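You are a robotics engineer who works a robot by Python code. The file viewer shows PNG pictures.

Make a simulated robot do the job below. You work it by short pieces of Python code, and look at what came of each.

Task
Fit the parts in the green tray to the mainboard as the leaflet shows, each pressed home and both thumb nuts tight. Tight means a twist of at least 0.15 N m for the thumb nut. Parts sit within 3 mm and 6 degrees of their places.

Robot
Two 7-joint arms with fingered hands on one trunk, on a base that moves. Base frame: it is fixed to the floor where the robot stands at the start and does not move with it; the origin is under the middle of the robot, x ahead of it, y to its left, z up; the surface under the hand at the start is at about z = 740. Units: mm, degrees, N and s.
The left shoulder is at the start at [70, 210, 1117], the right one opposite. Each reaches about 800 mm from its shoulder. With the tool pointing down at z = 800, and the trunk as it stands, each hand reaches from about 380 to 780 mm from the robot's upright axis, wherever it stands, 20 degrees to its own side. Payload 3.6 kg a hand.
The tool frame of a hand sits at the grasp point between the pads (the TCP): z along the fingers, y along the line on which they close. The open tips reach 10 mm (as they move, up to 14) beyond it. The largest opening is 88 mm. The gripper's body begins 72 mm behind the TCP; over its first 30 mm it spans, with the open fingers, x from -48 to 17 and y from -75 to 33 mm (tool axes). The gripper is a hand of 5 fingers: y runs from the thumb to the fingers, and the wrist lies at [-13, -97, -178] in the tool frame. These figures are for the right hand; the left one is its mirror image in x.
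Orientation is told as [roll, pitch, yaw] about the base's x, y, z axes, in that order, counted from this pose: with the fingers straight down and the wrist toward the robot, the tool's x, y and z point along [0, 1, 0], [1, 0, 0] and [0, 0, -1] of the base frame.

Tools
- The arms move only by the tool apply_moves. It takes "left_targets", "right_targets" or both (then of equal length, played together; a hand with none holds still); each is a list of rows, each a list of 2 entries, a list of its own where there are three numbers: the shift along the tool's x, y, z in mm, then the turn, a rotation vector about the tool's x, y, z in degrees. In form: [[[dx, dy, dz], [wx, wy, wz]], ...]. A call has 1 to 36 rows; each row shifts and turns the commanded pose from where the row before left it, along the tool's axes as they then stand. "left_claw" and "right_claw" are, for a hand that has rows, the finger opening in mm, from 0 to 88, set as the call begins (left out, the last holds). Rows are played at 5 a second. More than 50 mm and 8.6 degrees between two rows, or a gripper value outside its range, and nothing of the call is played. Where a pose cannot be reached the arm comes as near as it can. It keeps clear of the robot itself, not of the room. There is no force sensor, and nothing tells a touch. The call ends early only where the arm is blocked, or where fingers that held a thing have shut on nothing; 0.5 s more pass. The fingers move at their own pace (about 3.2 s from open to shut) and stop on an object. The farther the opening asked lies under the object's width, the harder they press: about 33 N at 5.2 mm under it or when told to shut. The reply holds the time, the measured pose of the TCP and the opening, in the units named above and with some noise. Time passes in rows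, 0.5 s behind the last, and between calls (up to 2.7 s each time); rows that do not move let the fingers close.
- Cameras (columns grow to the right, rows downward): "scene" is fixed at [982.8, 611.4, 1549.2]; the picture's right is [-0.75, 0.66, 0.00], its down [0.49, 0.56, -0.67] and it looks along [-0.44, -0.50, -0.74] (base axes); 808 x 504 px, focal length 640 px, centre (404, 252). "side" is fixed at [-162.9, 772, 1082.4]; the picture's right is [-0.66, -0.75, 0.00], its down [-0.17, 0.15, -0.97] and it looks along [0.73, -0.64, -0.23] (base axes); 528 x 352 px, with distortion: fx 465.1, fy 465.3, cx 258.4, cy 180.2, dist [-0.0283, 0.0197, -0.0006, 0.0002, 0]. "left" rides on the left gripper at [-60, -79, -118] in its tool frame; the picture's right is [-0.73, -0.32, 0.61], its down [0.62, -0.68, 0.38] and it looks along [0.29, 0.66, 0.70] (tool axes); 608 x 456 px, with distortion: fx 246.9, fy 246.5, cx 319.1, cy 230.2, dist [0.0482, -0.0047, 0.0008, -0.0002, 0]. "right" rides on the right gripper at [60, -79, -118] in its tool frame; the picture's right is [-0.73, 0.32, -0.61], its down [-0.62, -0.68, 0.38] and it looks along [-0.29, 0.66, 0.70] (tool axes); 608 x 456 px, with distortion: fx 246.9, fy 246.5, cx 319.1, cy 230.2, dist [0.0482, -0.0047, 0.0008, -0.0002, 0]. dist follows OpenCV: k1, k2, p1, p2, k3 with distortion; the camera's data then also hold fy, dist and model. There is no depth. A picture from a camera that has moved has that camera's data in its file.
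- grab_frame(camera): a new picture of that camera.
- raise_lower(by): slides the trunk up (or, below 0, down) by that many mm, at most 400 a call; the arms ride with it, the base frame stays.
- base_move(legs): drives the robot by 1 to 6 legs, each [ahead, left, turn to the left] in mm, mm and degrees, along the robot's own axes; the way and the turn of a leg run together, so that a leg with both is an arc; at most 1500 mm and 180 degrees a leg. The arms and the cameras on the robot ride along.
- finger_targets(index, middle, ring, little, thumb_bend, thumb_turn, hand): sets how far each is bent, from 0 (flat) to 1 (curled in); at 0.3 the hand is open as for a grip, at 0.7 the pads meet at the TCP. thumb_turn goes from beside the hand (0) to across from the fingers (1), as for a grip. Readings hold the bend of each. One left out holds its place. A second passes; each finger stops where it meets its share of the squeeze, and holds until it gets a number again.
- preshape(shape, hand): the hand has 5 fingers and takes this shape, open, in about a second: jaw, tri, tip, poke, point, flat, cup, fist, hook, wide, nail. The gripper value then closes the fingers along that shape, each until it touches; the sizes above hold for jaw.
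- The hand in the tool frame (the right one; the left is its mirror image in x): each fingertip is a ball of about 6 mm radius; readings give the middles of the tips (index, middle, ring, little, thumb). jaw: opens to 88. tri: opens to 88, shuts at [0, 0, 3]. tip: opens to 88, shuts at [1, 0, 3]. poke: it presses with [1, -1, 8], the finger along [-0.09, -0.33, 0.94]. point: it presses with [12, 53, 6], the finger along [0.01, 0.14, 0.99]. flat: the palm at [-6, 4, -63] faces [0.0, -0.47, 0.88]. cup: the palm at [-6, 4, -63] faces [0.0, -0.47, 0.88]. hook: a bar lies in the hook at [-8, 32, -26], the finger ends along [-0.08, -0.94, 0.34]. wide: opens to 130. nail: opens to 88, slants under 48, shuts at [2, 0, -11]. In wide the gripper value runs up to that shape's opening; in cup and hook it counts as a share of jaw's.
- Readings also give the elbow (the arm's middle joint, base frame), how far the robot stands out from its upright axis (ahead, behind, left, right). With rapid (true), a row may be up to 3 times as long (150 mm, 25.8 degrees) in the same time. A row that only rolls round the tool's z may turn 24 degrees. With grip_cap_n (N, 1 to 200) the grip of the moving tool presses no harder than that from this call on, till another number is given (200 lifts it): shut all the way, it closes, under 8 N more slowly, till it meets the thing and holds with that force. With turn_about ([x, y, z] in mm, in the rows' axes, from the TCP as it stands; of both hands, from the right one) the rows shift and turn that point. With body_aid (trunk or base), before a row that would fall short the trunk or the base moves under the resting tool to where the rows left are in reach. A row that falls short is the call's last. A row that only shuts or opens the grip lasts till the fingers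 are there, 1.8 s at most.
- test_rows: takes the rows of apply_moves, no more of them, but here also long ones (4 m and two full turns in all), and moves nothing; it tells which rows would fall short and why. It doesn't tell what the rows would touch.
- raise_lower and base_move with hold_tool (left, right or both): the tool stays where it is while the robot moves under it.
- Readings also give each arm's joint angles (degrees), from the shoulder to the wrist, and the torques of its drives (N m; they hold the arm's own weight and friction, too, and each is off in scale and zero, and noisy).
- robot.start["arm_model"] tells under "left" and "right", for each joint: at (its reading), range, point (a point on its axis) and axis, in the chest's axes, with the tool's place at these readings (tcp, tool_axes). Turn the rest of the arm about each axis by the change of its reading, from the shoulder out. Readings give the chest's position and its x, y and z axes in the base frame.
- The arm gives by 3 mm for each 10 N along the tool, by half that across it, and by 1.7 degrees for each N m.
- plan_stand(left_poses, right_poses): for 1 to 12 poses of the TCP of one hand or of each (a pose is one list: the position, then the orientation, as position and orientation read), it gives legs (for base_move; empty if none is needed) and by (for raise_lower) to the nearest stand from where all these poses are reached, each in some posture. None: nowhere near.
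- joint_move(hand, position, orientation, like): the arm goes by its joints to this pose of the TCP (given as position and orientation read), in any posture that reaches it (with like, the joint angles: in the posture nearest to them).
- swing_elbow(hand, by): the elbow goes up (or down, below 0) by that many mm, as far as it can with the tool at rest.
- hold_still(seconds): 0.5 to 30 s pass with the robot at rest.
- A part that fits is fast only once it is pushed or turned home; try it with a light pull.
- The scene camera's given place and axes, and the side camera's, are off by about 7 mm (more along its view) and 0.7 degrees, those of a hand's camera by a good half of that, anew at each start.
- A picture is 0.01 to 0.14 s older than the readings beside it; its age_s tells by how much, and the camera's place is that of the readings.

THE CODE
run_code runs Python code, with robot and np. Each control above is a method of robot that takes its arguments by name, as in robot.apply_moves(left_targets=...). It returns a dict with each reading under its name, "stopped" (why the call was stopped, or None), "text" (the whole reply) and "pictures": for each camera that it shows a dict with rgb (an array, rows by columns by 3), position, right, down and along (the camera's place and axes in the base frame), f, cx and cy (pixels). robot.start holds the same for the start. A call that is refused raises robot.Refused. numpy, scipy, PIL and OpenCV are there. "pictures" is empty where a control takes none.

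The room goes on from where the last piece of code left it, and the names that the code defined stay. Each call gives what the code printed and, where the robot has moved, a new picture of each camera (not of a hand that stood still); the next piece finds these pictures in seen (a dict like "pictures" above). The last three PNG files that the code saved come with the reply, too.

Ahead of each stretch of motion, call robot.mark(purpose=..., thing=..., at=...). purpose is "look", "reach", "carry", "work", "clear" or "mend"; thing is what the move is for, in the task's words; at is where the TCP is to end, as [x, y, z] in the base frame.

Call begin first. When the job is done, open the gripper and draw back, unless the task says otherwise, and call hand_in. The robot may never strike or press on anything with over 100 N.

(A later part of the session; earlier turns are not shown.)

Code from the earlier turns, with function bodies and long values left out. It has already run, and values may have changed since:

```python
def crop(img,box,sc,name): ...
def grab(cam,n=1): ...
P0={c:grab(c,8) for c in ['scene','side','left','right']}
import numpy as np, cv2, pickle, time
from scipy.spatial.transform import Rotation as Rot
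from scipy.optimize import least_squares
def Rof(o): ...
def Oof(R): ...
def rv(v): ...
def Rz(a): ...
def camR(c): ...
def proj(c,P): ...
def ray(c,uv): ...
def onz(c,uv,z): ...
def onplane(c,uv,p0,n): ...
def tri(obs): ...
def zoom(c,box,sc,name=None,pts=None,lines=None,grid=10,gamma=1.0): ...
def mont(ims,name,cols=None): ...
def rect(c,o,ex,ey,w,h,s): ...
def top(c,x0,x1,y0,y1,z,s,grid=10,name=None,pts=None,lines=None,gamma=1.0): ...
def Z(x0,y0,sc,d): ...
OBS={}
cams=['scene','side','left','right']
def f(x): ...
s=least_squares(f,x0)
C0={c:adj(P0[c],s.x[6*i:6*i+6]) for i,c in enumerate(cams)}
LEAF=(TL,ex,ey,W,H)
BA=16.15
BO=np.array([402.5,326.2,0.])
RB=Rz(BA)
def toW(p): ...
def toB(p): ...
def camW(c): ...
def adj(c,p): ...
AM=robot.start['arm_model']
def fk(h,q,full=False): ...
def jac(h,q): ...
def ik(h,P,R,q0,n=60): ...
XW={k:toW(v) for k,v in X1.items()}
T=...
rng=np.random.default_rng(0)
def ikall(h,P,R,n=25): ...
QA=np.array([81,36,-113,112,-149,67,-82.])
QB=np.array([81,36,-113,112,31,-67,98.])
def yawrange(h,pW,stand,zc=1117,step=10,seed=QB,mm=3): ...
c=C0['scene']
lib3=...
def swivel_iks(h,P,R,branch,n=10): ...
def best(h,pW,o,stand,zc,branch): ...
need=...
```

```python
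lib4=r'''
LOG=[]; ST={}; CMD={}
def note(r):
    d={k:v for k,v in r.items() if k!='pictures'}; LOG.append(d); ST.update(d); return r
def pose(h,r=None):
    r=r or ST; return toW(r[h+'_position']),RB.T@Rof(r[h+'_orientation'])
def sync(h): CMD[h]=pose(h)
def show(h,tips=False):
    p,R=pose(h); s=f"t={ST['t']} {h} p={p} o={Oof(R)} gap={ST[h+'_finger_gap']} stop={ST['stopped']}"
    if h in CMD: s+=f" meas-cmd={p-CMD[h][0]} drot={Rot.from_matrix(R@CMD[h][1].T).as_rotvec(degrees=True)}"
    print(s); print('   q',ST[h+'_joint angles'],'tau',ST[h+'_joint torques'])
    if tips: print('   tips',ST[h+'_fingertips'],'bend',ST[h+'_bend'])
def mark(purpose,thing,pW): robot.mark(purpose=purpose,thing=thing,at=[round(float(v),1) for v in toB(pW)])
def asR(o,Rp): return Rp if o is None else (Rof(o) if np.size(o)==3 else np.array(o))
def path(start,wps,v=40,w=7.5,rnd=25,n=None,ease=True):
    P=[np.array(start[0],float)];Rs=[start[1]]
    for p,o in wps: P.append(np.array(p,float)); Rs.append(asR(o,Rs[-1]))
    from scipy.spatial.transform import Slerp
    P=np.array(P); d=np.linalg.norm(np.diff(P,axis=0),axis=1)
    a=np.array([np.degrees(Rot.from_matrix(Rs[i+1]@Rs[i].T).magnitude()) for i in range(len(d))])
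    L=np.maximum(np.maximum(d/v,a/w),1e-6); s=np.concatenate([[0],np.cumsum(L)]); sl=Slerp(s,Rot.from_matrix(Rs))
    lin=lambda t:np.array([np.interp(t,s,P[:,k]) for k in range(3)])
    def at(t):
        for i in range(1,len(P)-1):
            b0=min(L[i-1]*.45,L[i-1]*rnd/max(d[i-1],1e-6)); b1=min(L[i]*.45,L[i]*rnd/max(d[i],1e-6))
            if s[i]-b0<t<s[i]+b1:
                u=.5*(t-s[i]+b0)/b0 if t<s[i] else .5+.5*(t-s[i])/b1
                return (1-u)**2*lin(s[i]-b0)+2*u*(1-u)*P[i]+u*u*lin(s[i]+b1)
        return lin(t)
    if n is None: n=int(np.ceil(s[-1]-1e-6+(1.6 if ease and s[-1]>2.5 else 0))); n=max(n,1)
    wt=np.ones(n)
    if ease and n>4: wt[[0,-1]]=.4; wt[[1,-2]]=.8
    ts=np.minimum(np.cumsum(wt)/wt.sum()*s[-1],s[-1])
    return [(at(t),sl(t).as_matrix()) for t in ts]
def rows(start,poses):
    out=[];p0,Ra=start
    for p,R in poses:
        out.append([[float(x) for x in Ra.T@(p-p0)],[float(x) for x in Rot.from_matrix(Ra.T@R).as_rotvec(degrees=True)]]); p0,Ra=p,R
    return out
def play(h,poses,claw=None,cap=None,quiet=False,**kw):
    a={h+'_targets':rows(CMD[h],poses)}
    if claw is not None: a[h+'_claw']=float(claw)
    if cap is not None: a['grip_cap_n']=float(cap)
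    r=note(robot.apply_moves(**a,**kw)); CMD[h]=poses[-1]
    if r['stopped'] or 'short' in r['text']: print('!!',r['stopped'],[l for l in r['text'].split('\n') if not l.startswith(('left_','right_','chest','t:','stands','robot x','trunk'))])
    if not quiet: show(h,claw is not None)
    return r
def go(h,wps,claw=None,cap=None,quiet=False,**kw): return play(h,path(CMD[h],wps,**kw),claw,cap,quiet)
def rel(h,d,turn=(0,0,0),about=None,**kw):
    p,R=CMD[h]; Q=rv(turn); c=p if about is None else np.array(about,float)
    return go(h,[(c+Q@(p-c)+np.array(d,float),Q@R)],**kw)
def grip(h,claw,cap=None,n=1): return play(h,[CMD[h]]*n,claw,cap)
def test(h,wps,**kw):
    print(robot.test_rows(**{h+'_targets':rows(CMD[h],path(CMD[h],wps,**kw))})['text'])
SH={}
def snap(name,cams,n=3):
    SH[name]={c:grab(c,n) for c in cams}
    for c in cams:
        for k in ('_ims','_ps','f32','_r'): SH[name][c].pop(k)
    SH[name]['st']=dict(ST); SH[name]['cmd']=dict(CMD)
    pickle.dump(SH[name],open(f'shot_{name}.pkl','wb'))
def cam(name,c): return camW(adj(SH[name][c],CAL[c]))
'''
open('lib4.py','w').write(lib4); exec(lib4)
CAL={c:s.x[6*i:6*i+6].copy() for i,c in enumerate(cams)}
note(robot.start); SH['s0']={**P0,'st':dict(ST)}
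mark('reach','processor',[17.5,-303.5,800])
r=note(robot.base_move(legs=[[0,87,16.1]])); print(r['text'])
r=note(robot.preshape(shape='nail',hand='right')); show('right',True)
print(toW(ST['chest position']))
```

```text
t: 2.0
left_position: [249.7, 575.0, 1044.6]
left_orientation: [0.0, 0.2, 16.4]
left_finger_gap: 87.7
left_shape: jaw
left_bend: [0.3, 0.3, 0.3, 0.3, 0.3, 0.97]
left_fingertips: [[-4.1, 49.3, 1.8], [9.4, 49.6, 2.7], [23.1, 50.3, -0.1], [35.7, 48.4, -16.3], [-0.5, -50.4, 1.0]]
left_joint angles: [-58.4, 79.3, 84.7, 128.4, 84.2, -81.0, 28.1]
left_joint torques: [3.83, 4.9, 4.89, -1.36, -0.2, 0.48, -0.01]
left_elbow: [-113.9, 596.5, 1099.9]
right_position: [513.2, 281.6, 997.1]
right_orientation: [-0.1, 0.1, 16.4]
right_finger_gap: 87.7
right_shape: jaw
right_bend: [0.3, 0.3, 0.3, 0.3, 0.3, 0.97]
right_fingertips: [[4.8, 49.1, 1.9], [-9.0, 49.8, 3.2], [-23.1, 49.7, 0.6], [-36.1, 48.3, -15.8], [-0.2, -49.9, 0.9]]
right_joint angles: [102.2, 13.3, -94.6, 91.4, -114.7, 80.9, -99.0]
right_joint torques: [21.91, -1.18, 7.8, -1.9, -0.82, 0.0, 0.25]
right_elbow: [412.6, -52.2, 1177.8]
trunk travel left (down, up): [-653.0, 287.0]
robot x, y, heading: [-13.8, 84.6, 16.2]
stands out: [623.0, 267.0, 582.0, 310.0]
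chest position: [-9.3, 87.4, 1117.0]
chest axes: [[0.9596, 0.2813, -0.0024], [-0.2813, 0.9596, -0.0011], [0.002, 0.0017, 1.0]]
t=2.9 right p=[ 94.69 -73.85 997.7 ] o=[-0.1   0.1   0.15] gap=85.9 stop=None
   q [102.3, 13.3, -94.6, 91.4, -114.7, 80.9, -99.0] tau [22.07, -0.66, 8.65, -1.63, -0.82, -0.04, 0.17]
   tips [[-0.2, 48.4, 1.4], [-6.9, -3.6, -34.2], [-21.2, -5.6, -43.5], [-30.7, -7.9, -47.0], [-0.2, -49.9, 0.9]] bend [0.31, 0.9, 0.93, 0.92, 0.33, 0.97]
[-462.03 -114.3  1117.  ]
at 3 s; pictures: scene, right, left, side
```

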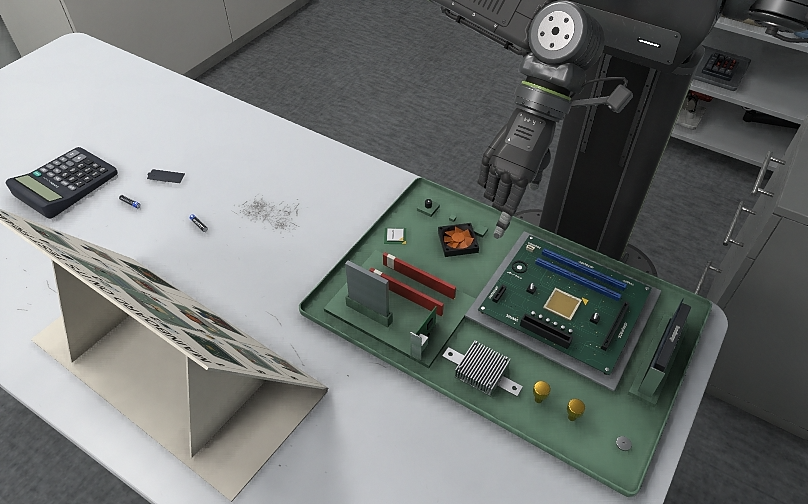

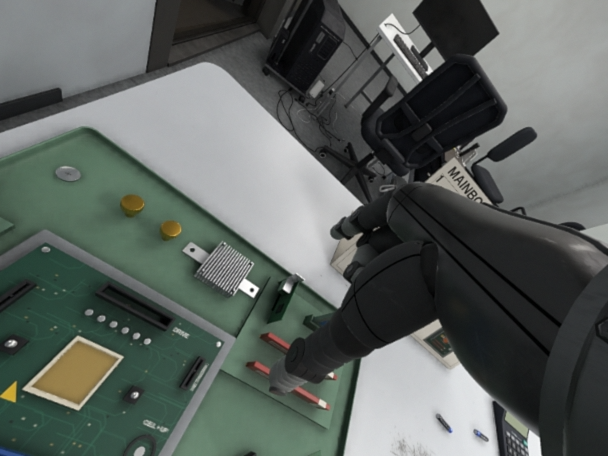

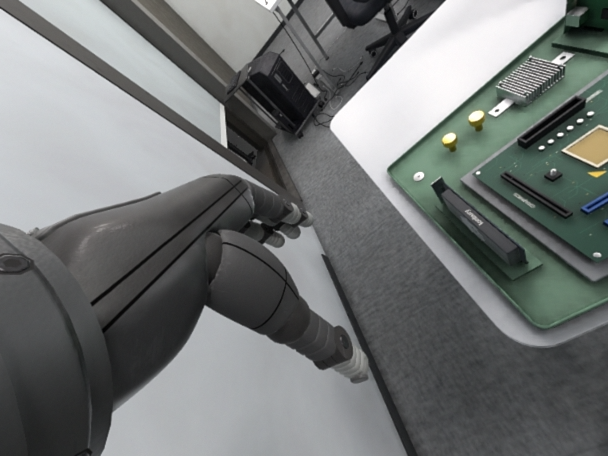

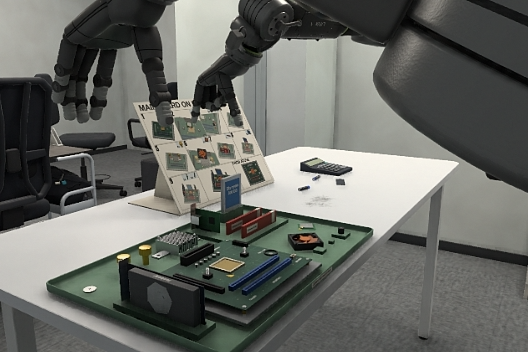

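```python
snap('s1',['right','left','scene','side'],4); sync('right'); sync('left')
c=cam('s1','right')
zoom(c,(0,150,340,456),3.6,'a.png',pts=proj(c,np.array(list(XW.values()))))
c=cam('s1','left')
zoom(c,(390,40,608,290),4.5,'b.png',pts=proj(c,np.array(list(XW.values()))))
test('right',[([17.5,-303.5,830],[0,0,-57.6]),([17.5,-303.5,750],None)])
```

```text
every row is in reach
right fingertips at the last pose, as now bent (base frame): [[539.0, 7.0, 747.0], [496.0, 35.0, 784.0], [485.0, 27.0, 792.0], [476.0, 20.0, 796.0], [465.0, 71.0, 748.0]]
at 3 s; pictures: scene, side, a.png, b.png
```

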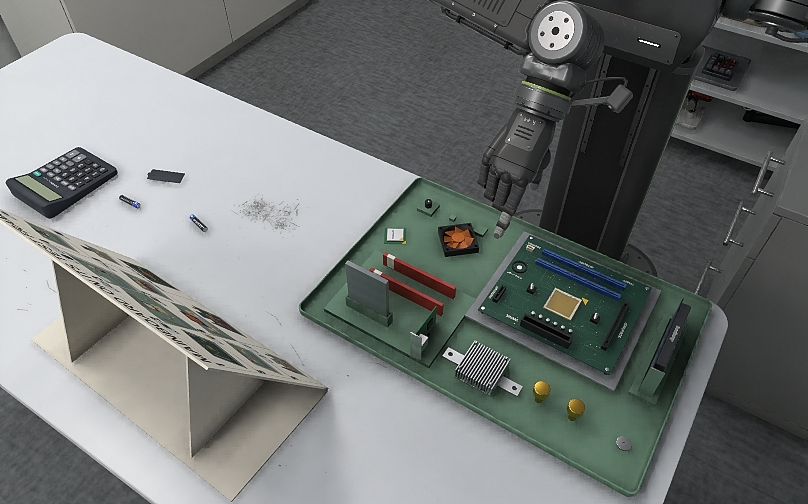

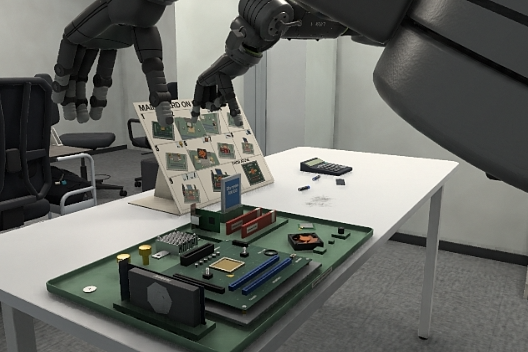

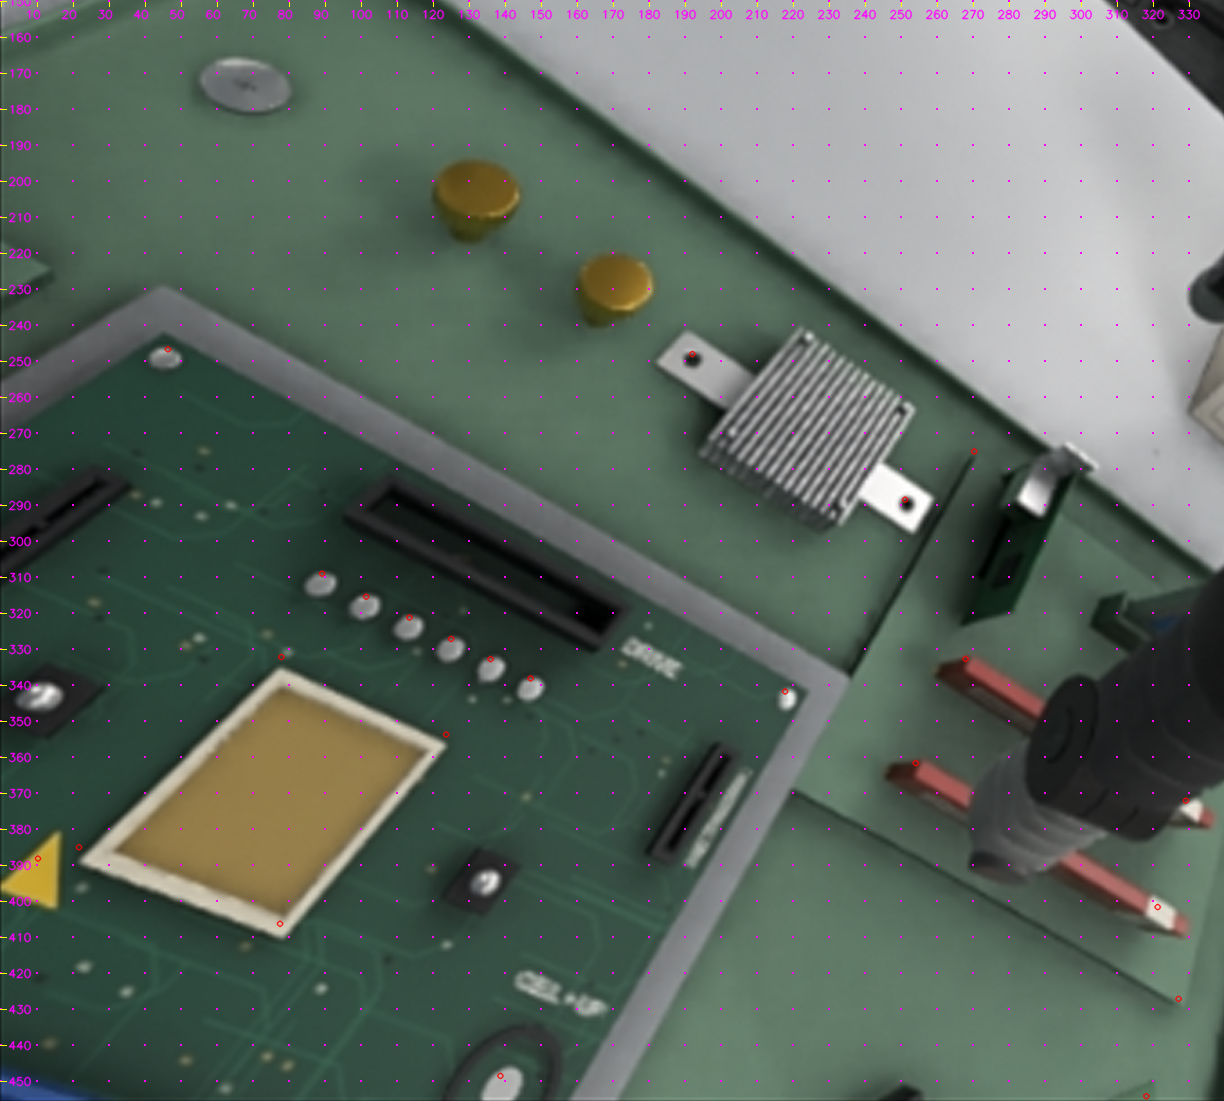

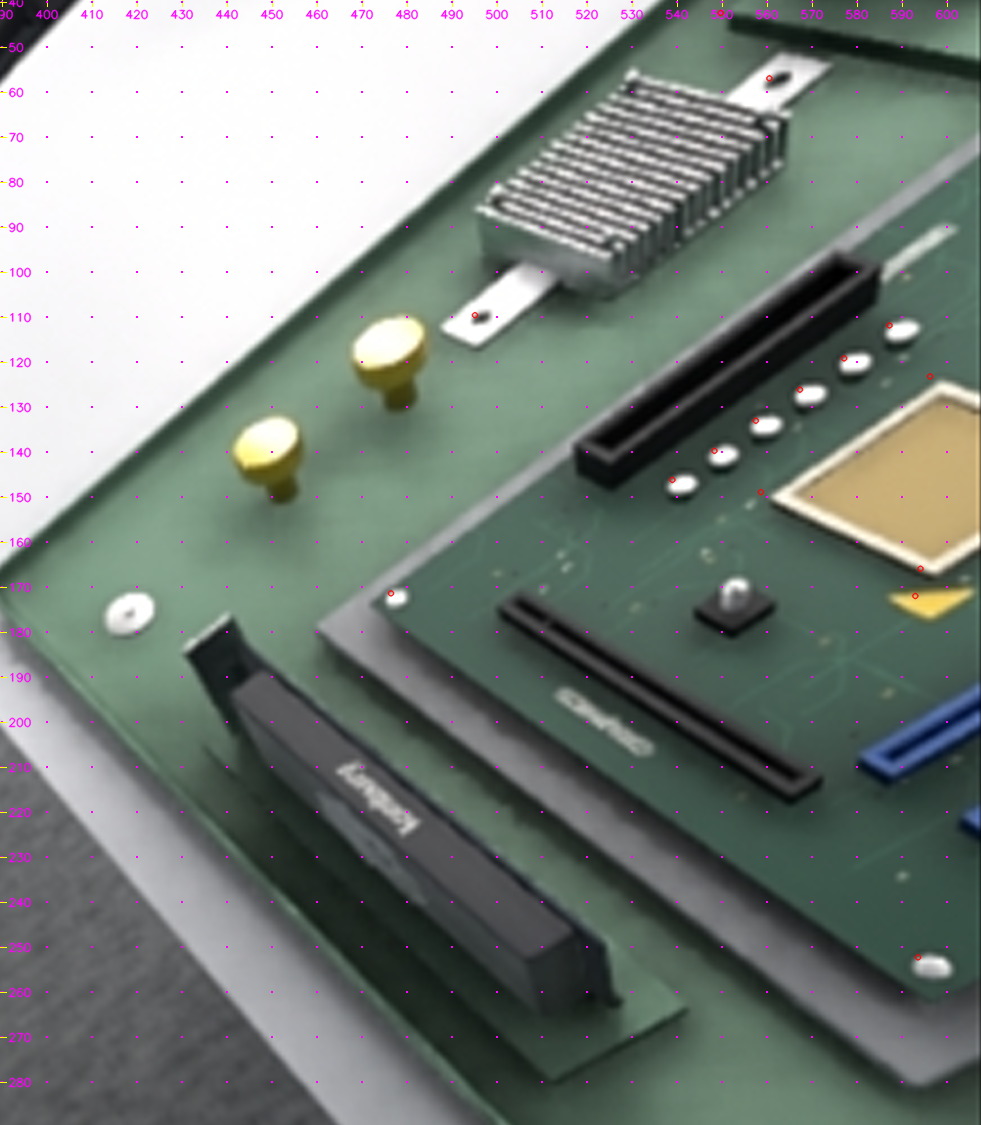

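```python
mark('reach','processor',[17.5,-303.5,742])
go('right',[([17.5,-303.5,850],[0,0,-57.6]),([17.5,-303.5,800],None)],claw=48,rnd=60)
snap('s2',['right','scene','side'],3)
mont([rect(adj(SH['s2']['right'],CAL['right']),*LEAF,2.6)],'a.png')
```

```text
t=5.8 right p=[  18.27 -303.98  799.4 ] o=[  0.     0.2  -57.45] gap=48.1 stop=None meas-cmd=[ 0.77 -0.48 -0.6 ] drot=[0.17 0.11 0.15]
   q [108.6, 22.1, -141.2, 111.1, -111.9, 73.9, -29.1] tau [18.94, -1.97, 5.2, -2.44, -0.63, 0.42, 0.22]
   tips [[0.1, 29.8, -11.0], [-7.2, -3.2, -39.8], [-21.1, -6.3, -47.0], [-32.0, -6.7, -52.1], [0.9, -31.0, -11.0]] bend [0.54, 0.93, 0.95, 0.96, 0.38, 1.0]
at 6 s; pictures: scene, right, side, a.png
```

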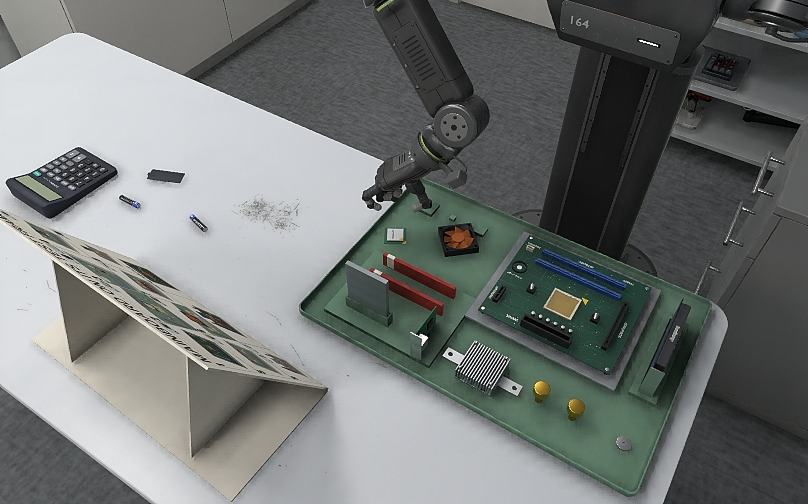

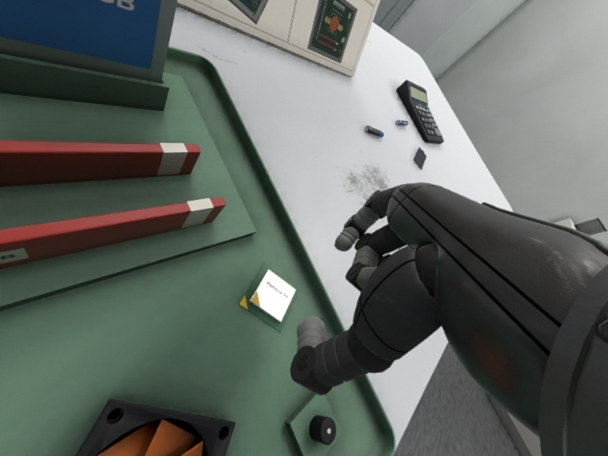

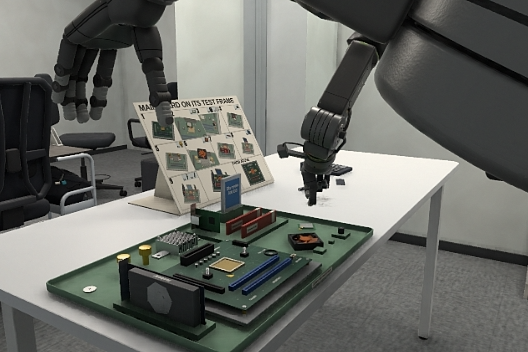

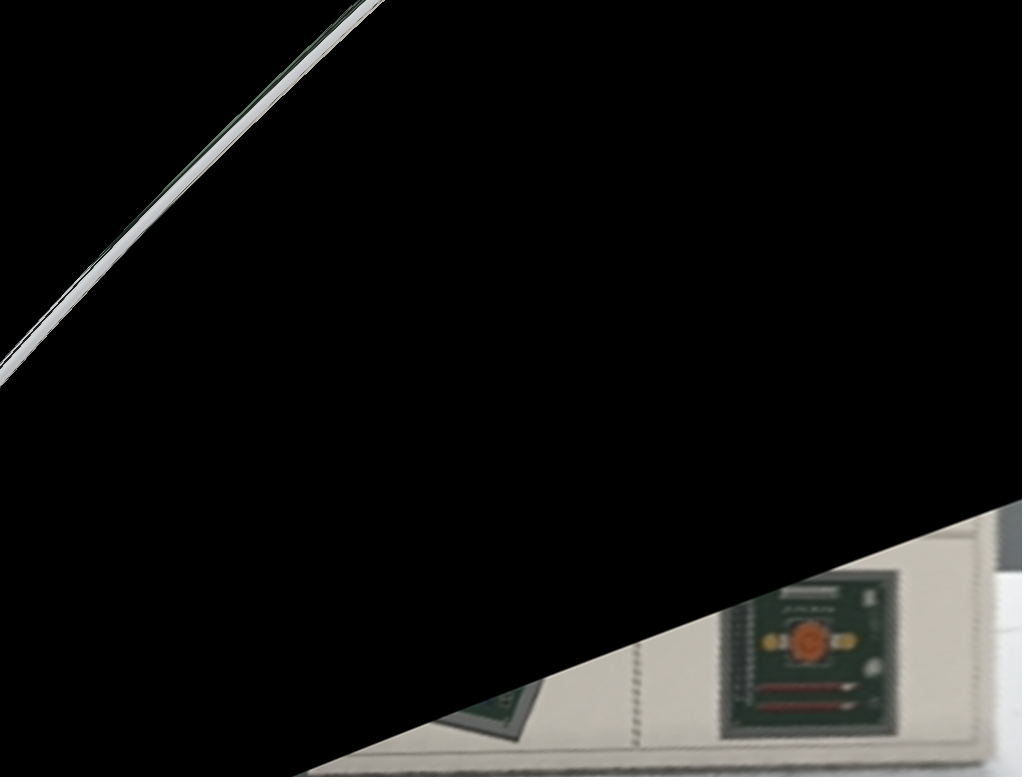

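```python
c=cam('s2','right'); pp=proj(c,np.array(list(XW.values())))
def tipsW(name,h):
    st=SH[name]['st']; p,R=pose(h,st); return p+np.array(st[h+'_fingertips'])@R.T
pp=np.vstack([pp,proj(c,tipsW('s2','right'))])
mont([zoom(c,(230,215,370,355),5,pts=pp),zoom(c,(150,100,265,245),4.8,pts=pp),zoom(c,(95,385,355,456),4.8,pts=pp)],'a.png',2)
mont([zoom(cam('s2',k),b,7,pts=proj(cam('s2',k),tipsW('s2','right'))) for k,b in (('scene',(355,170,445,250)),('side',(285,165,355,245)))],'b.png')
```

```text
at 6 s; pictures: a.png, b.png
```

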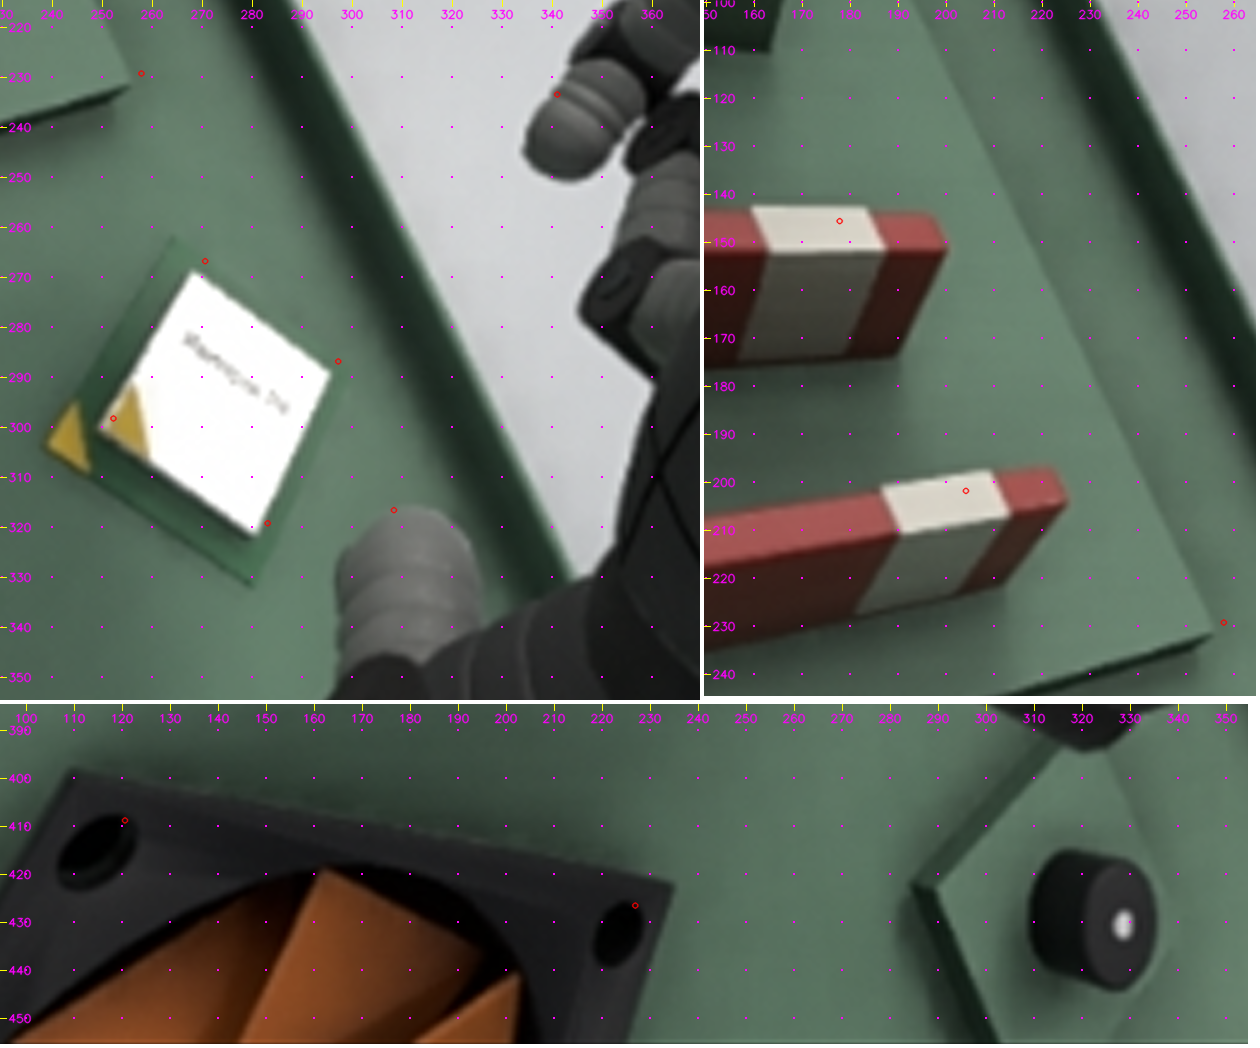

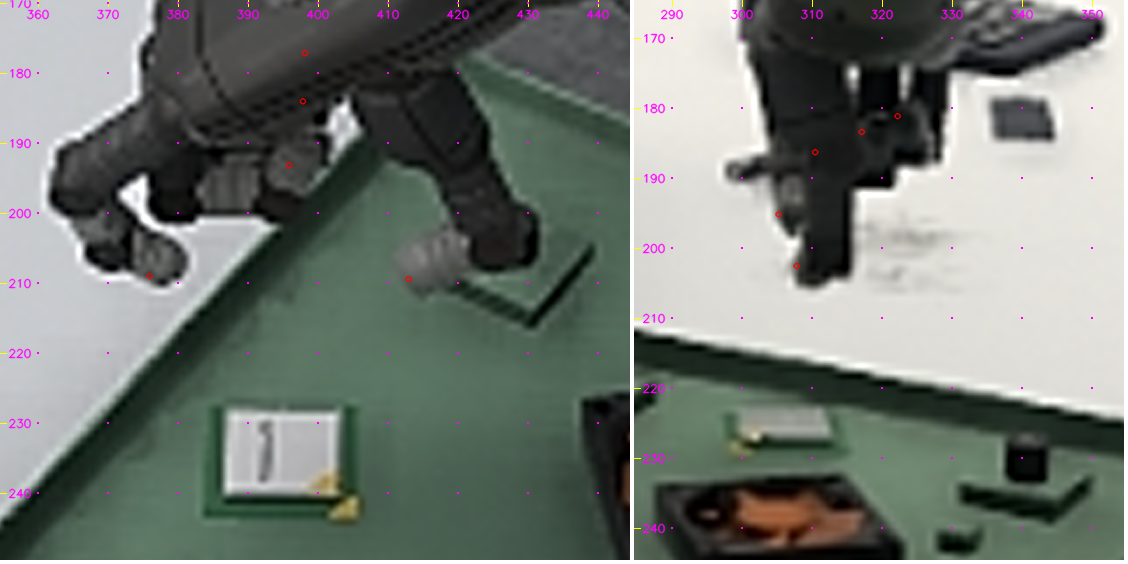

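```python
L=[]
for n,k,h,b,sc in (('s0','right','right',(315,205,375,265),5),('s0','right','right',(255,345,315,405),5),('s0','left','left',(265,195,325,255),5),('s0','left','left',(320,335,380,395),5),('s0','scene','right',(310,115,360,160),6),('s0','scene','right',(370,85,420,130),6),('s0','scene','left',(628,180,688,225),5),('s1','scene','right',(478,200,528,245),6),('s1','side','left',(48,78,118,122),6),('s0','side','left',(152,75,232,115),5),('s1','side','right',(188,90,248,135),6)):
    c=cam(n,k); L.append(zoom(c,b,sc,pts=proj(c,tipsW(n,h)),gamma=.7))
mont(L,'a.png',4)
print([l.shape for l in L])
for n in ('s0','s1','s2'):
    p,R=pose('right',SH[n]['st']); c=camW(SH[n]['right']); print(R.T@(c['position']-p),(R.T@camR(c)).T.ravel().round(4).tolist())
```

```text
[(300, 300, 3), (300, 300, 3), (300, 300, 3), (300, 300, 3), (270, 300, 3), (270, 300, 3), (225, 300, 3), (270, 300, 3), (264, 420, 3), (200, 400, 3), (270, 360, 3)]
[  59.79  -80.   -118.31] [-0.7282, 0.3236, -0.6041, -0.6224, -0.6814, 0.3853, -0.287, 0.6565, 0.6976]
[  59.96  -80.55 -118.26] [-0.7257, 0.3216, -0.6082, -0.6241, -0.6799, 0.3851, -0.2896, 0.6591, 0.6941]
[  58.8   -81.35 -117.42] [-0.7243, 0.3222, -0.6096, -0.6242, -0.6818, 0.3813, -0.2928, 0.6567, 0.695]
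at 6 s; pictures: a.png
```

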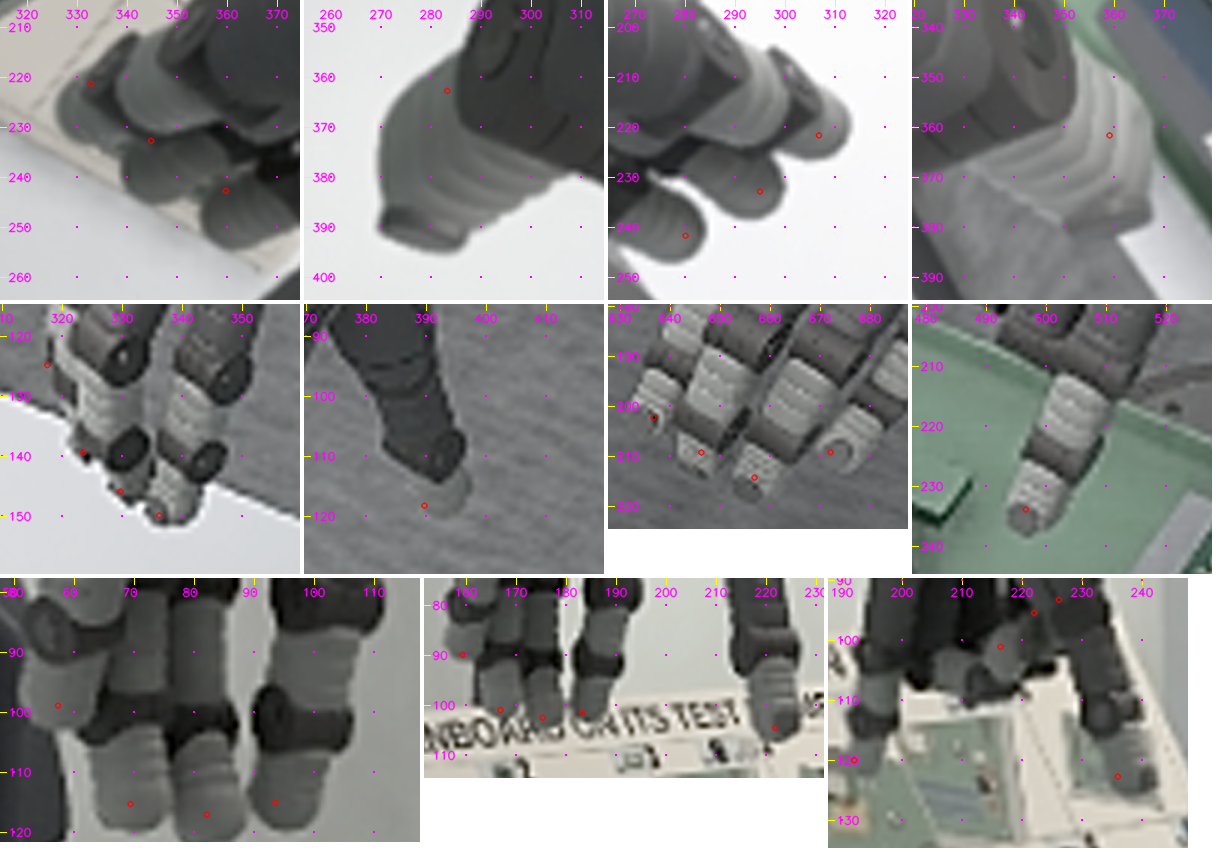

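```python
def Z(x0,y0,sc,d,ox=0,oy=0): return {k:((v[0]-ox+.5)/sc-.5+x0,(v[1]-oy+.5)/sc-.5+y0) for k,v in d.items()}
OB={('s0',c):dict(OBS[c]) for c in OBS}
OB['s0','scene'].update(dict(nutA=(542.0,388.0),nutB=(576.0,406.0),coin=(623.3,442.3)),**Z(315,180,6,dict(beep=(682,127))))
OB['s0','left'].update(dict(nutA=(374,241.3),nutB=(356.7,262.7),coin=(341,296.7)))
OB['s0','side'].update(dict(nutA=(144.6,246.9),coin=(89.1,288.6)),**Z(285,165,7,dict(beep=(1028,440)),634))
OB['s1','right']=Z(0,150,3.6,dict(sFL=(165,357),sFR=(787,698),c6=(320,583),c5=(364,606),c4=(408,627),c3=(450,648),c2=(491,668),c1=(530,687),kFL=(279,667),kFR=(449,745),kNR=(285,939),kNL=(78,861),hL=(692,359),hR=(906,503),nutB=(478,191),nutA=(617,282),coin=(245,85),pNR=(1180,1003),pFL=(974,455),wN=(1160,914)))
OB['s1','left']=Z(390,40,4.5,dict(sFL=(396,597),sNL=(932,966),c6=(681,484),c5=(723,455),c4=(766,425),c3=(810,394),c2=(855,363),c1=(901,330),kFL=(771,497),kFR=(941,380),kNL=(935,575),hL=(480,317),hR=(778,79),nutA=(389,341),nutB=(268,443),coin=(129,613),tri=(931,601)))
OB['s2','right']={**Z(230,215,5,dict(l1=(99,428),l2=(193,270),l3=(331,374),l4=(255,536),pNR=(129,86))),**Z(150,100,4.8,dict(wF=(818,229),wN=(945,501)),704),**Z(95,385,4.8,dict(f1=(97,852),f2=(618,934),beep=(1123,924)),0,704)}
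# tip observations: (shot,cam,hand,{finger:uv},sigma)
TO=[('s2','right','right',Z(230,215,5,{0:(567,138),4:(412,566)}),1.2),
('s2','scene','right',Z(355,170,7,{0:(163,262),4:(423,268)}),.6),
('s2','side','right',Z(285,165,7,{4:(818,265)},634),.8),
('s0','right','right',Z(315,205,5,{0:(93,112),1:(158,168),2:(237,213)}),1.0),
('s0','left','left',Z(265,195,5,{0:(814,123),1:(750,184),2:(670,229)},608),1.0),
('s1','side','left',Z(48,78,6,{2:(131,795),1:(208,806),0:(286,795)},0,578),.8),
('s0','side','left',Z(152,75,5,{1:(544,712),0:(591,706)},424,578),.8),
('s1','side','right',Z(188,90,6,{0:(861,755),4:(1130,772)},828,578),.8),
('s1','scene','right',Z(478,200,6,{0:(1033,505)},912,304),.8)]
FLAT=[['sNR','sNL','sFL','sFR'],['pNR','pFR','pFL'],['wN','wF','eN','eF'],['kNR','kNL','kFL','kFR'],['l1','l2','l3','l4'],['hL','hR'],['f1','f2','f4'],['nutA','nutB'],['c1','c2','c3','c4','c5','c6']]
def BAfit(sp=.4,sr=.1,verbose=True):
    global XW,CAL,DS
    cnt={}
    for key,o in OB.items():
        for k in o: cnt[k]=cnt.get(k,0)+1
    nm=sorted(k for k in cnt if cnt[k]>1); ix={k:i for i,k in enumerate(nm)}
    for k in nm:
        if k not in XW: XW[k]=tri([(cam(*key),o[k]) for key,o in OB.items() if k in o])[0]
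    hs=[key for key in OB if key[1] in('left','right')]; n0=24+6*len(hs)
    raw={key:camW(SH[key[0]][key[1]]) for key in list(OB)+[t[:2] for t in TO]}
    def f(x,det=False):
        X=x[n0:].reshape(-1,3); r=[];D={}
        cal={c:x[6*i:6*i+6] for i,c in enumerate(cams)}
        for i,c in enumerate(cams): r.append(cal[c]/(np.array([4,4,7,.45,.45,.45])*(1 if i<2 else .6)))
        for key,o in OB.items():
            q=adj(raw[key],cal[key[1]])
            if key in hs:
                j=hs.index(key); d=x[24+6*j:30+6*j]; q=adj(q,d); r.append(d/np.array([sp]*3+[sr]*3))
            ks=[k for k in o if k in ix]; e=proj(q,X[[ix[k] for k in ks]])-np.array([o[k] for k in ks]); r.append(e.ravel()/.3); D[key]=round(float(np.sqrt((e**2).mean())),2)
        for n,c,h,o,sg in TO:
            e=proj(adj(raw[n,c],cal[c]),tipsW(n,h)[list(o)])-np.array(list(o.values())); r.append(e.ravel()/sg); D[n,c,h]=e.round(1).tolist()
        for g in FLAT:
            z=X[[ix[k] for k in g],2]; r.append((z-z.mean())/.1)
        return D if det else np.concatenate(r)
    x0=np.concatenate([CAL[c] for c in cams]+[np.zeros(6*len(hs))]+[XW[k] for k in nm])
    s=least_squares(f,x0,loss='soft_l1',f_scale=2)
    CAL={c:s.x[6*i:6*i+6] for i,c in enumerate(cams)}; XW.update({k:s.x[n0+3*i:n0+3*i+3] for k,i in ix.items()})
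    DS={key:s.x[24+6*j:30+6*j] for j,key in enumerate(hs)}
    sd=np.sqrt(np.diag(np.linalg.inv(s.jac.T@s.jac)))
    if verbose:
        print('cost',s.cost,'dof',len(s.fun)-len(x0)); print(s.x[:24].reshape(4,6)); print('sd',sd[:24].reshape(4,6)[2:],sd[n0:n0+3]); print(DS); print(f(s.x,True))
BAfit()
print({k:np.round(v,1).tolist() for k,v in XW.items()})
p=robot.grab_frame(camera='left')['pictures']['left']; print(p['position'],p['along'].tolist(),SH['s1']['left']['position'],SH['s1']['left']['along'].tolist())
print([ (l['left_position'],l['left_orientation']) for l in LOG[1:]])
```

```text
cost 93.96718585183231 dof 254
[[ 0.05  2.72 -7.57 -0.62 -0.03 -0.35]
 [ 1.21 -2.58  0.63  0.03 -0.12 -0.2 ]
 [ 2.9  -0.44 -0.85 -0.51 -0.34 -0.37]
 [-2.41 -4.19  2.77  0.22  0.08  0.  ]]
sd [[0.66 0.62 0.86 0.13 0.14 0.1 ]
 [0.51 0.46 0.6  0.13 0.13 0.11]] [0.68 0.72 0.91]
{('s0', 'left'): array([-0.27, -0.03, -0.42, -0.03, -0.06,  0.03]), ('s0', 'right'): array([ 0.15,  0.36, -0.06, -0.04,  0.04, -0.13]), ('s1', 'right'): array([-0.08,  0.18,  0.01, -0.02, -0.03,  0.  ]), ('s1', 'left'): array([-0.08, -0.34,  0.32,  0.04, -0.07, -0.07]), ('s2', 'right'): array([-0.07, -0.28,  0.03,  0.04, -0.01,  0.1 ])}
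{('s0', 'scene'): 0.23, ('s0', 'left'): 0.24, ('s0', 'side'): 0.2, ('s0', 'right'): 0.21, ('s1', 'right'): 0.21, ('s1', 'left'): 0.15, ('s2', 'right'): 0.16, ('s2', 'right', 'right'): [[0.0, -2.4], [-2.1, -1.0]], ('s2', 'scene', 'right'): [[-0.4, -0.2], [-0.6, -0.5]], ('s2', 'side', 'right'): [[-1.7, -0.3]], ('s0', 'right', 'right'): [[1.3, -0.2], [0.4, 0.0], [-0.2, 1.2]], ('s0', 'left', 'left'): [[-0.1, 1.3], [0.8, 0.3], [1.7, 0.2]], ('s1', 'side', 'left'): [[0.2, -0.1], [0.2, -0.1], [-1.4, -0.2]], ('s0', 'side', 'left'): [[0.9, 0.1], [-0.5, 0.3]], ('s1', 'side', 'right'): [[0.4, -0.1], [-0.7, -0.0]], ('s1', 'scene', 'right'): [[-0.4, -1.2]]}
{'c1': [58.1, -29.5, 769.2], 'c2': [57.9, -17.4, 769.2], 'c3': [57.7, -5.5, 769.2], 'c4': [57.6, 6.6, 769.2], 'c5': [57.4, 18.7, 769.2], 'c6': [57.5, 30.7, 769.2], 'cell': [-15.8, -88.4, 764.0], 'dL': [183.7, -209.3, 851.1], 'dR': [183.9, -279.0, 850.2], 'eF': [125.7, -148.4, 778.5], 'eN': [87.8, -148.7, 778.5], 'f1': [9.6, -207.6, 758.2], 'f2': [-25.9, -240.7, 758.2], 'f4': [-22.8, -171.4, 758.2], 'hL': [175.7, 1.1, 747.8], 'hR': [176.5, -103.1, 747.7], 'kFL': [38.3, 22.5, 767.5], 'kFR': [38.9, -22.1, 767.5], 'kNL': [-6.1, 22.2, 767.5], 'kNR': [-5.7, -22.4, 767.5], 'l1': [26.0, -284.5, 747.6], 'l2': [41.0, -308.1, 747.6], 'l3': [17.2, -323.0, 747.6], 'l4': [2.1, -299.5, 747.6], 'pFL': [212.3, -118.1, 750.1], 'pFR': [214.8, -308.4, 750.1], 'pNR': [71.7, -310.0, 750.1], 'sFL': [87.1, 100.1, 764.7], 'sFR': [88.9, -98.5, 764.7], 'sNL': [-85.7, 98.5, 764.7], 'sNR': [-83.8, -100.3, 764.7], 'tri': [-10.3, 26.6, 763.9], 'wF': [127.3, -266.0, 778.5], 'wN': [89.2, -266.4, 778.5], 'beep': [-66.1, -291.4, 762.7], 'coin': [169.4, 159.9, 747.2], 'nutA': [171.7, 36.4, 775.8], 'nutB': [171.0, 86.5, 775.8]}
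[ 189.2  496.9 1161.9] [0.5484, 0.4605, -0.698] [ 189.4  496.9 1161.8] [0.5483, 0.4605, -0.6981]
[([249.7, 575.0, 1044.6], [0.0, 0.2, 16.4]), ([250.1, 575.8, 1043.7], [0.0, 0.2, 16.4]), ([249.9, 575.8, 1043.8], [0.0, 0.2, 16.4])]
at 6 s; pictures: none, as the robot has not moved
```

```python
lib5=r'''
MP={'right':np.array([59.6,-79.1,-118.3]),'left':np.array([-59.6,-79.1,-118.3])}
MR={'right':camR(dict(right=[-.7266,.3228,-.6064],down=[-.6232,-.6812,.3841],along=[-.2891,.6570,.6963])),
    'left':camR(dict(right=[-.7266,-.3228,.6064],down=[.6232,-.6812,.3841],along=[.2891,.6570,.6963]))}
def cpose(h,pic):
    c=camW(pic); R=camR(c)@MR[h].T; return c['position']-R@MP[h],R
def rpose(h,r=None):
    r=r or ST; return toW(r[h+'_position']),RB.T@Rof(r[h+'_orientation'])
def pose(h,name=None):
    if name: return cpose(h,SH[name][h]) if h in SH[name] else rpose(h,SH[name]['st'])
    return cpose(h,robot.grab_frame(camera=h)['pictures'][h])
def tipsW(name,h):
    p,R=pose(h,name); return p+np.array(SH[name]['st'][h+'_fingertips'])@R.T
'''
open('lib5.py','w').write(lib5); exec(lib5)
for n in ('s0','s1','s2'):
    for h in ('left','right'):
        if h in SH[n]: a=pose(h,n); b=rpose(h,SH[n]['st']); print(n,h,toB(a[0]),Oof(RB@a[1]),b[0]-a[0],Oof(b[1])-Oof(a[1]))
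BAfit(.4,.1); BAfit(.08,.02)
def realign():
    global BA,BO,RB,XW
    XB={k:toB(v) for k,v in XW.items()}; CB={h:(toB(CMD[h][0]),RB@CMD[h][1]) for h in CMD}
    BO=np.mean([XB[k] for k in ('sNR','sNL','sFL','sFR')],0)*[1,1,0]
    d=XB['sFL']+XB['sFR']-XB['sNL']-XB['sNR']; e=XB['sFL']+XB['sNL']-XB['sFR']-XB['sNR']
    BA=np.degrees(np.arctan2(d[1]-e[0],d[0]+e[1])); RB=Rz(BA); XW={k:toW(v) for k,v in XB.items()}
    for h in CB: CMD[h]=(toW(CB[h][0]),RB.T@CB[h][1])
    print(BA,BO)
realign()
print({k:np.round(v,1).tolist() for k,v in XW.items()})
```

```text
s0 left [ 388.57  395.87 1041.86] [-0.11  0.02 -0.01] [-1.39  0.12 -0.06] [ 0.11  0.08 -0.09]
s0 right [559.72  40.34 996.58] [-0.04  0.05  0.02] [ 0.79 -0.79  0.22] [-0.16 -0.05 -0.02]
s1 left [ 248.39  576.1  1043.26] [-0.03  0.15 16.25] [ 1.56 -0.76  0.44] [0.03 0.05 0.15]
s1 right [512.88 281.54 997.96] [-0.17 -0.05 16.33] [ 1.1  -0.25 -0.26] [ 0.07  0.15 -0.03]
s2 right [501.94  39.78 798.79] [ -0.25   0.2  -41.35] [ 2.42 -1.2   0.61] [ 0.25 -0.    0.05]
cost 87.0259945869788 dof 254
[[ 0.08  2.09 -5.41 -0.62  0.06 -0.34]
 [ 0.86 -1.87  1.6   0.09 -0.09 -0.17]
 [ 2.43 -0.96 -1.21 -0.54 -0.33 -0.24]
 [-3.02 -2.84  1.7   0.29  0.1   0.11]]
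sd [[0.66 0.61 0.86 0.14 0.14 0.1 ]
 [0.49 0.46 0.6  0.13 0.13 0.11]] [0.67 0.7  0.91]
{('s0', 'left'): array([-0.12,  0.13, -0.39, -0.08, -0.03,  0.04]), ('s0', 'right'): array([-0.05,  0.31, -0.01, -0.03,  0.  , -0.1 ]), ('s1', 'right'): array([-0.13, -0.07,  0.12,  0.01, -0.  ,  0.04]), ('s1', 'left'): array([-0.1 , -0.28,  0.3 ,  0.05, -0.07, -0.07]), ('s2', 'right'): array([ 0.25, -0.21,  0.03,  0.03,  0.03,  0.06])}
{('s0', 'scene'): 0.24, ('s0', 'left'): 0.23, ('s0', 'side'): 0.2, ('s0', 'right'): 0.2, ('s1', 'right'): 0.2, ('s1', 'left'): 0.15, ('s2', 'right'): 0.16, ('s2', 'right', 'right'): [[0.6, -0.2], [-1.1, 1.7]], ('s2', 'scene', 'right'): [[-0.0, -0.2], [-0.2, -0.5]], ('s2', 'side', 'right'): [[-1.0, 0.5]], ('s0', 'right', 'right'): [[0.8, -1.2], [-0.1, -1.0], [-0.8, 0.2]], ('s0', 'left', 'left'): [[-0.4, 0.9], [0.5, -0.1], [1.6, -0.2]], ('s1', 'side', 'left'): [[0.3, 0.2], [0.3, 0.1], [-1.2, -0.0]], ('s0', 'side', 'left'): [[0.1, -0.1], [-1.4, 0.1]], ('s1', 'side', 'right'): [[0.5, -0.2], [-0.4, -0.0]], ('s1', 'scene', 'right'): [[-0.5, -1.5]]}
cost 106.46165804266093 dof 254
[[ 0.95  3.64 -5.03 -0.54  0.02 -0.49]
 [ 2.43 -2.3   0.69  0.06 -0.17 -0.31]
 [ 2.61 -1.38 -2.16 -0.77 -0.39 -0.37]
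 [-2.55 -3.27  1.89  0.26 -0.08 -0.06]]
sd [[0.63 0.57 0.69 0.09 0.11 0.05]
 [0.4  0.36 0.5  0.08 0.08 0.06]] [0.54 0.59 0.85]
{('s0', 'left'): array([ 0.01,  0.08, -0.02, -0.04,  0.01,  0.02]), ('s0', 'right'): array([ 0.03,  0.07,  0.02, -0.01,  0.01, -0.03]), ('s1', 'right'): array([-0.06, -0.03, -0.  ,  0.01, -0.02,  0.01]), ('s1', 'left'): array([-0.02, -0.07,  0.01,  0.03, -0.01, -0.03]), ('s2', 'right'): array([ 0.03, -0.06, -0.01,  0.01,  0.01,  0.01])}
{('s0', 'scene'): 0.25, ('s0', 'left'): 0.24, ('s0', 'side'): 0.21, ('s0', 'right'): 0.22, ('s1', 'right'): 0.21, ('s1', 'left'): 0.16, ('s2', 'right'): 0.2, ('s2', 'right', 'right'): [[0.7, 0.4], [-1.6, 2.6]], ('s2', 'scene', 'right'): [[-0.0, -0.4], [-0.2, -0.5]], ('s2', 'side', 'right'): [[-1.1, 0.6]], ('s0', 'right', 'right'): [[1.0, -0.8], [0.1, -0.4], [-0.6, 0.8]], ('s0', 'left', 'left'): [[-0.3, 0.5], [0.7, -0.6], [1.8, -0.8]], ('s1', 'side', 'left'): [[0.0, 0.1], [0.0, 0.1], [-1.5, -0.0]], ('s0', 'side', 'left'): [[0.0, -0.1], [-1.5, 0.1]], ('s1', 'side', 'right'): [[0.6, -0.2], [-0.4, 0.1]], ('s1', 'scene', 'right'): [[-0.6, -1.6]]}
16.815364131323722 [402.46 326.73   0.  ]
{'c1': [56.2, -30.0, 769.8], 'c2': [56.1, -18.0, 769.8], 'c3': [56.0, -6.0, 769.8], 'c4': [56.1, 6.0, 769.8], 'c5': [55.9, 18.1, 769.8], 'c6': [56.2, 30.1, 769.8], 'cell': [-18.2, -88.1, 764.9], 'dL': [180.0, -210.5, 851.4], 'dR': [179.4, -280.1, 850.4], 'eF': [122.5, -149.0, 779.1], 'eN': [84.7, -148.9, 779.1], 'f1': [6.0, -207.0, 759.3], 'f2': [-29.7, -239.6, 759.3], 'f4': [-26.0, -170.8, 759.3], 'hL': [173.8, -0.5, 748.4], 'hR': [173.5, -104.3, 748.4], 'kFL': [36.9, 22.1, 768.2], 'kFR': [37.1, -22.5, 768.2], 'kNL': [-7.5, 22.2, 768.2], 'kNR': [-7.4, -22.3, 768.2], 'l1': [21.5, -283.7, 748.3], 'l2': [36.3, -307.4, 748.3], 'l3': [12.5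, -322.0, 748.3], 'l4': [-2.4, -298.5, 748.3], 'pFL': [209.1, -119.8, 750.7], 'pFR': [209.8, -309.5, 750.7], 'pNR': [67.0, -309.6, 750.7], 'sFL': [86.4, 99.1, 765.5], 'sFR': [86.2, -99.1, 765.5], 'sNL': [-86.4, 99.1, 765.5], 'sNR': [-86.2, -99.2, 765.5], 'tri': [-11.6, 26.7, 764.6], 'wF': [122.7, -266.3, 779.1], 'wN': [84.8, -266.4, 779.1], 'beep': [-70.2, -289.7, 763.6], 'coin': [169.0, 158.1, 747.8], 'nutA': [170.2, 34.7, 776.3], 'nutB': [170.0, 84.8, 776.3]}
at 6 s; pictures: none, as the robot has not moved
```

```python
BAfit(.3,.06,False); realign()
def cam(name,c):
    q=adj(SH[name][c],CAL[c])
    if (name,c) in DS: q=adj(q,DS[name,c])
    return camW(q)
c=cam('s2','right')
lid=np.array([XW[k] for k in ('l1','l2','l3','l4')]); cc=lid.mean(0)
ang=np.mean([(np.degrees(np.arctan2(*(lid[i]-cc)[1::-1]))+90*i)%360 for i in range(4)])
print(cc,ang,np.linalg.norm(lid-np.roll(lid,1,0),axis=1))
sub=Z(230,215,5,dict(a=(42,446),b=(172,238),c=(251,587)))
for dz in (2,2.5,3):
    Q=np.array([onz(c,sub[k],cc[2]-dz) for k in 'abc']); print(dz,((Q-cc)@Rz(ang-45)).ravel())
sync('right'); print(CMD['right'][0],Oof(CMD['right'][1]))
yawC=ang-135
Rg=Rof([0,0,yawC]); tg=cc-Rg@np.array([.5,-.6,0]); tg[2]=746
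go('right',[(tg,Rg)],v=20)
snap('s3',['right','scene','side'],3)
c=cam('s3','right')
mont([zoom(c,(270,210,380,345),6,pts=proj(c,np.vstack([lid,tipsW('s3','right')])))]+[zoom(cam('s3',k),b,7,pts=proj(cam('s3',k),tipsW('s3','right')),gamma=.8) for k,b in (('scene',(358,200,438,260)),)],'a.png')
```

```text
16.68372194254538 [403.02 327.02   0.  ]
[  16.97 -303.18  748.24] 76.83574271126467 [28.14 27.94 28.   27.88]
2 [ 19.15  19.16  -2.    19.1  -17.49  -2.   -17.68  19.49  -2.  ]
2.5 [ 19.03  18.98  -2.5   18.98 -17.77  -2.5  -17.91  19.32  -2.5 ]
3 [ 18.91  18.81  -3.    18.86 -18.06  -3.   -18.13  19.14  -3.  ]
[  12.3  -303.54  798.79] [ -0.25   0.2  -58.04]
t=8.0 right p=[  17.07 -305.3   746.21] o=[  0.21  -0.31 -58.12] gap=48.1 stop=None meas-cmd=[ 0.22 -1.35  0.21] drot=[-0.15 -0.34  0.04]
   q [101.3, 18.9, -143.8, 105.2, -116.6, 70.8, -25.3] tau [21.08, -0.9, 4.66, -1.3, -0.59, 0.53, 0.24]
at 8 s; pictures: scene, right, side, a.png
```

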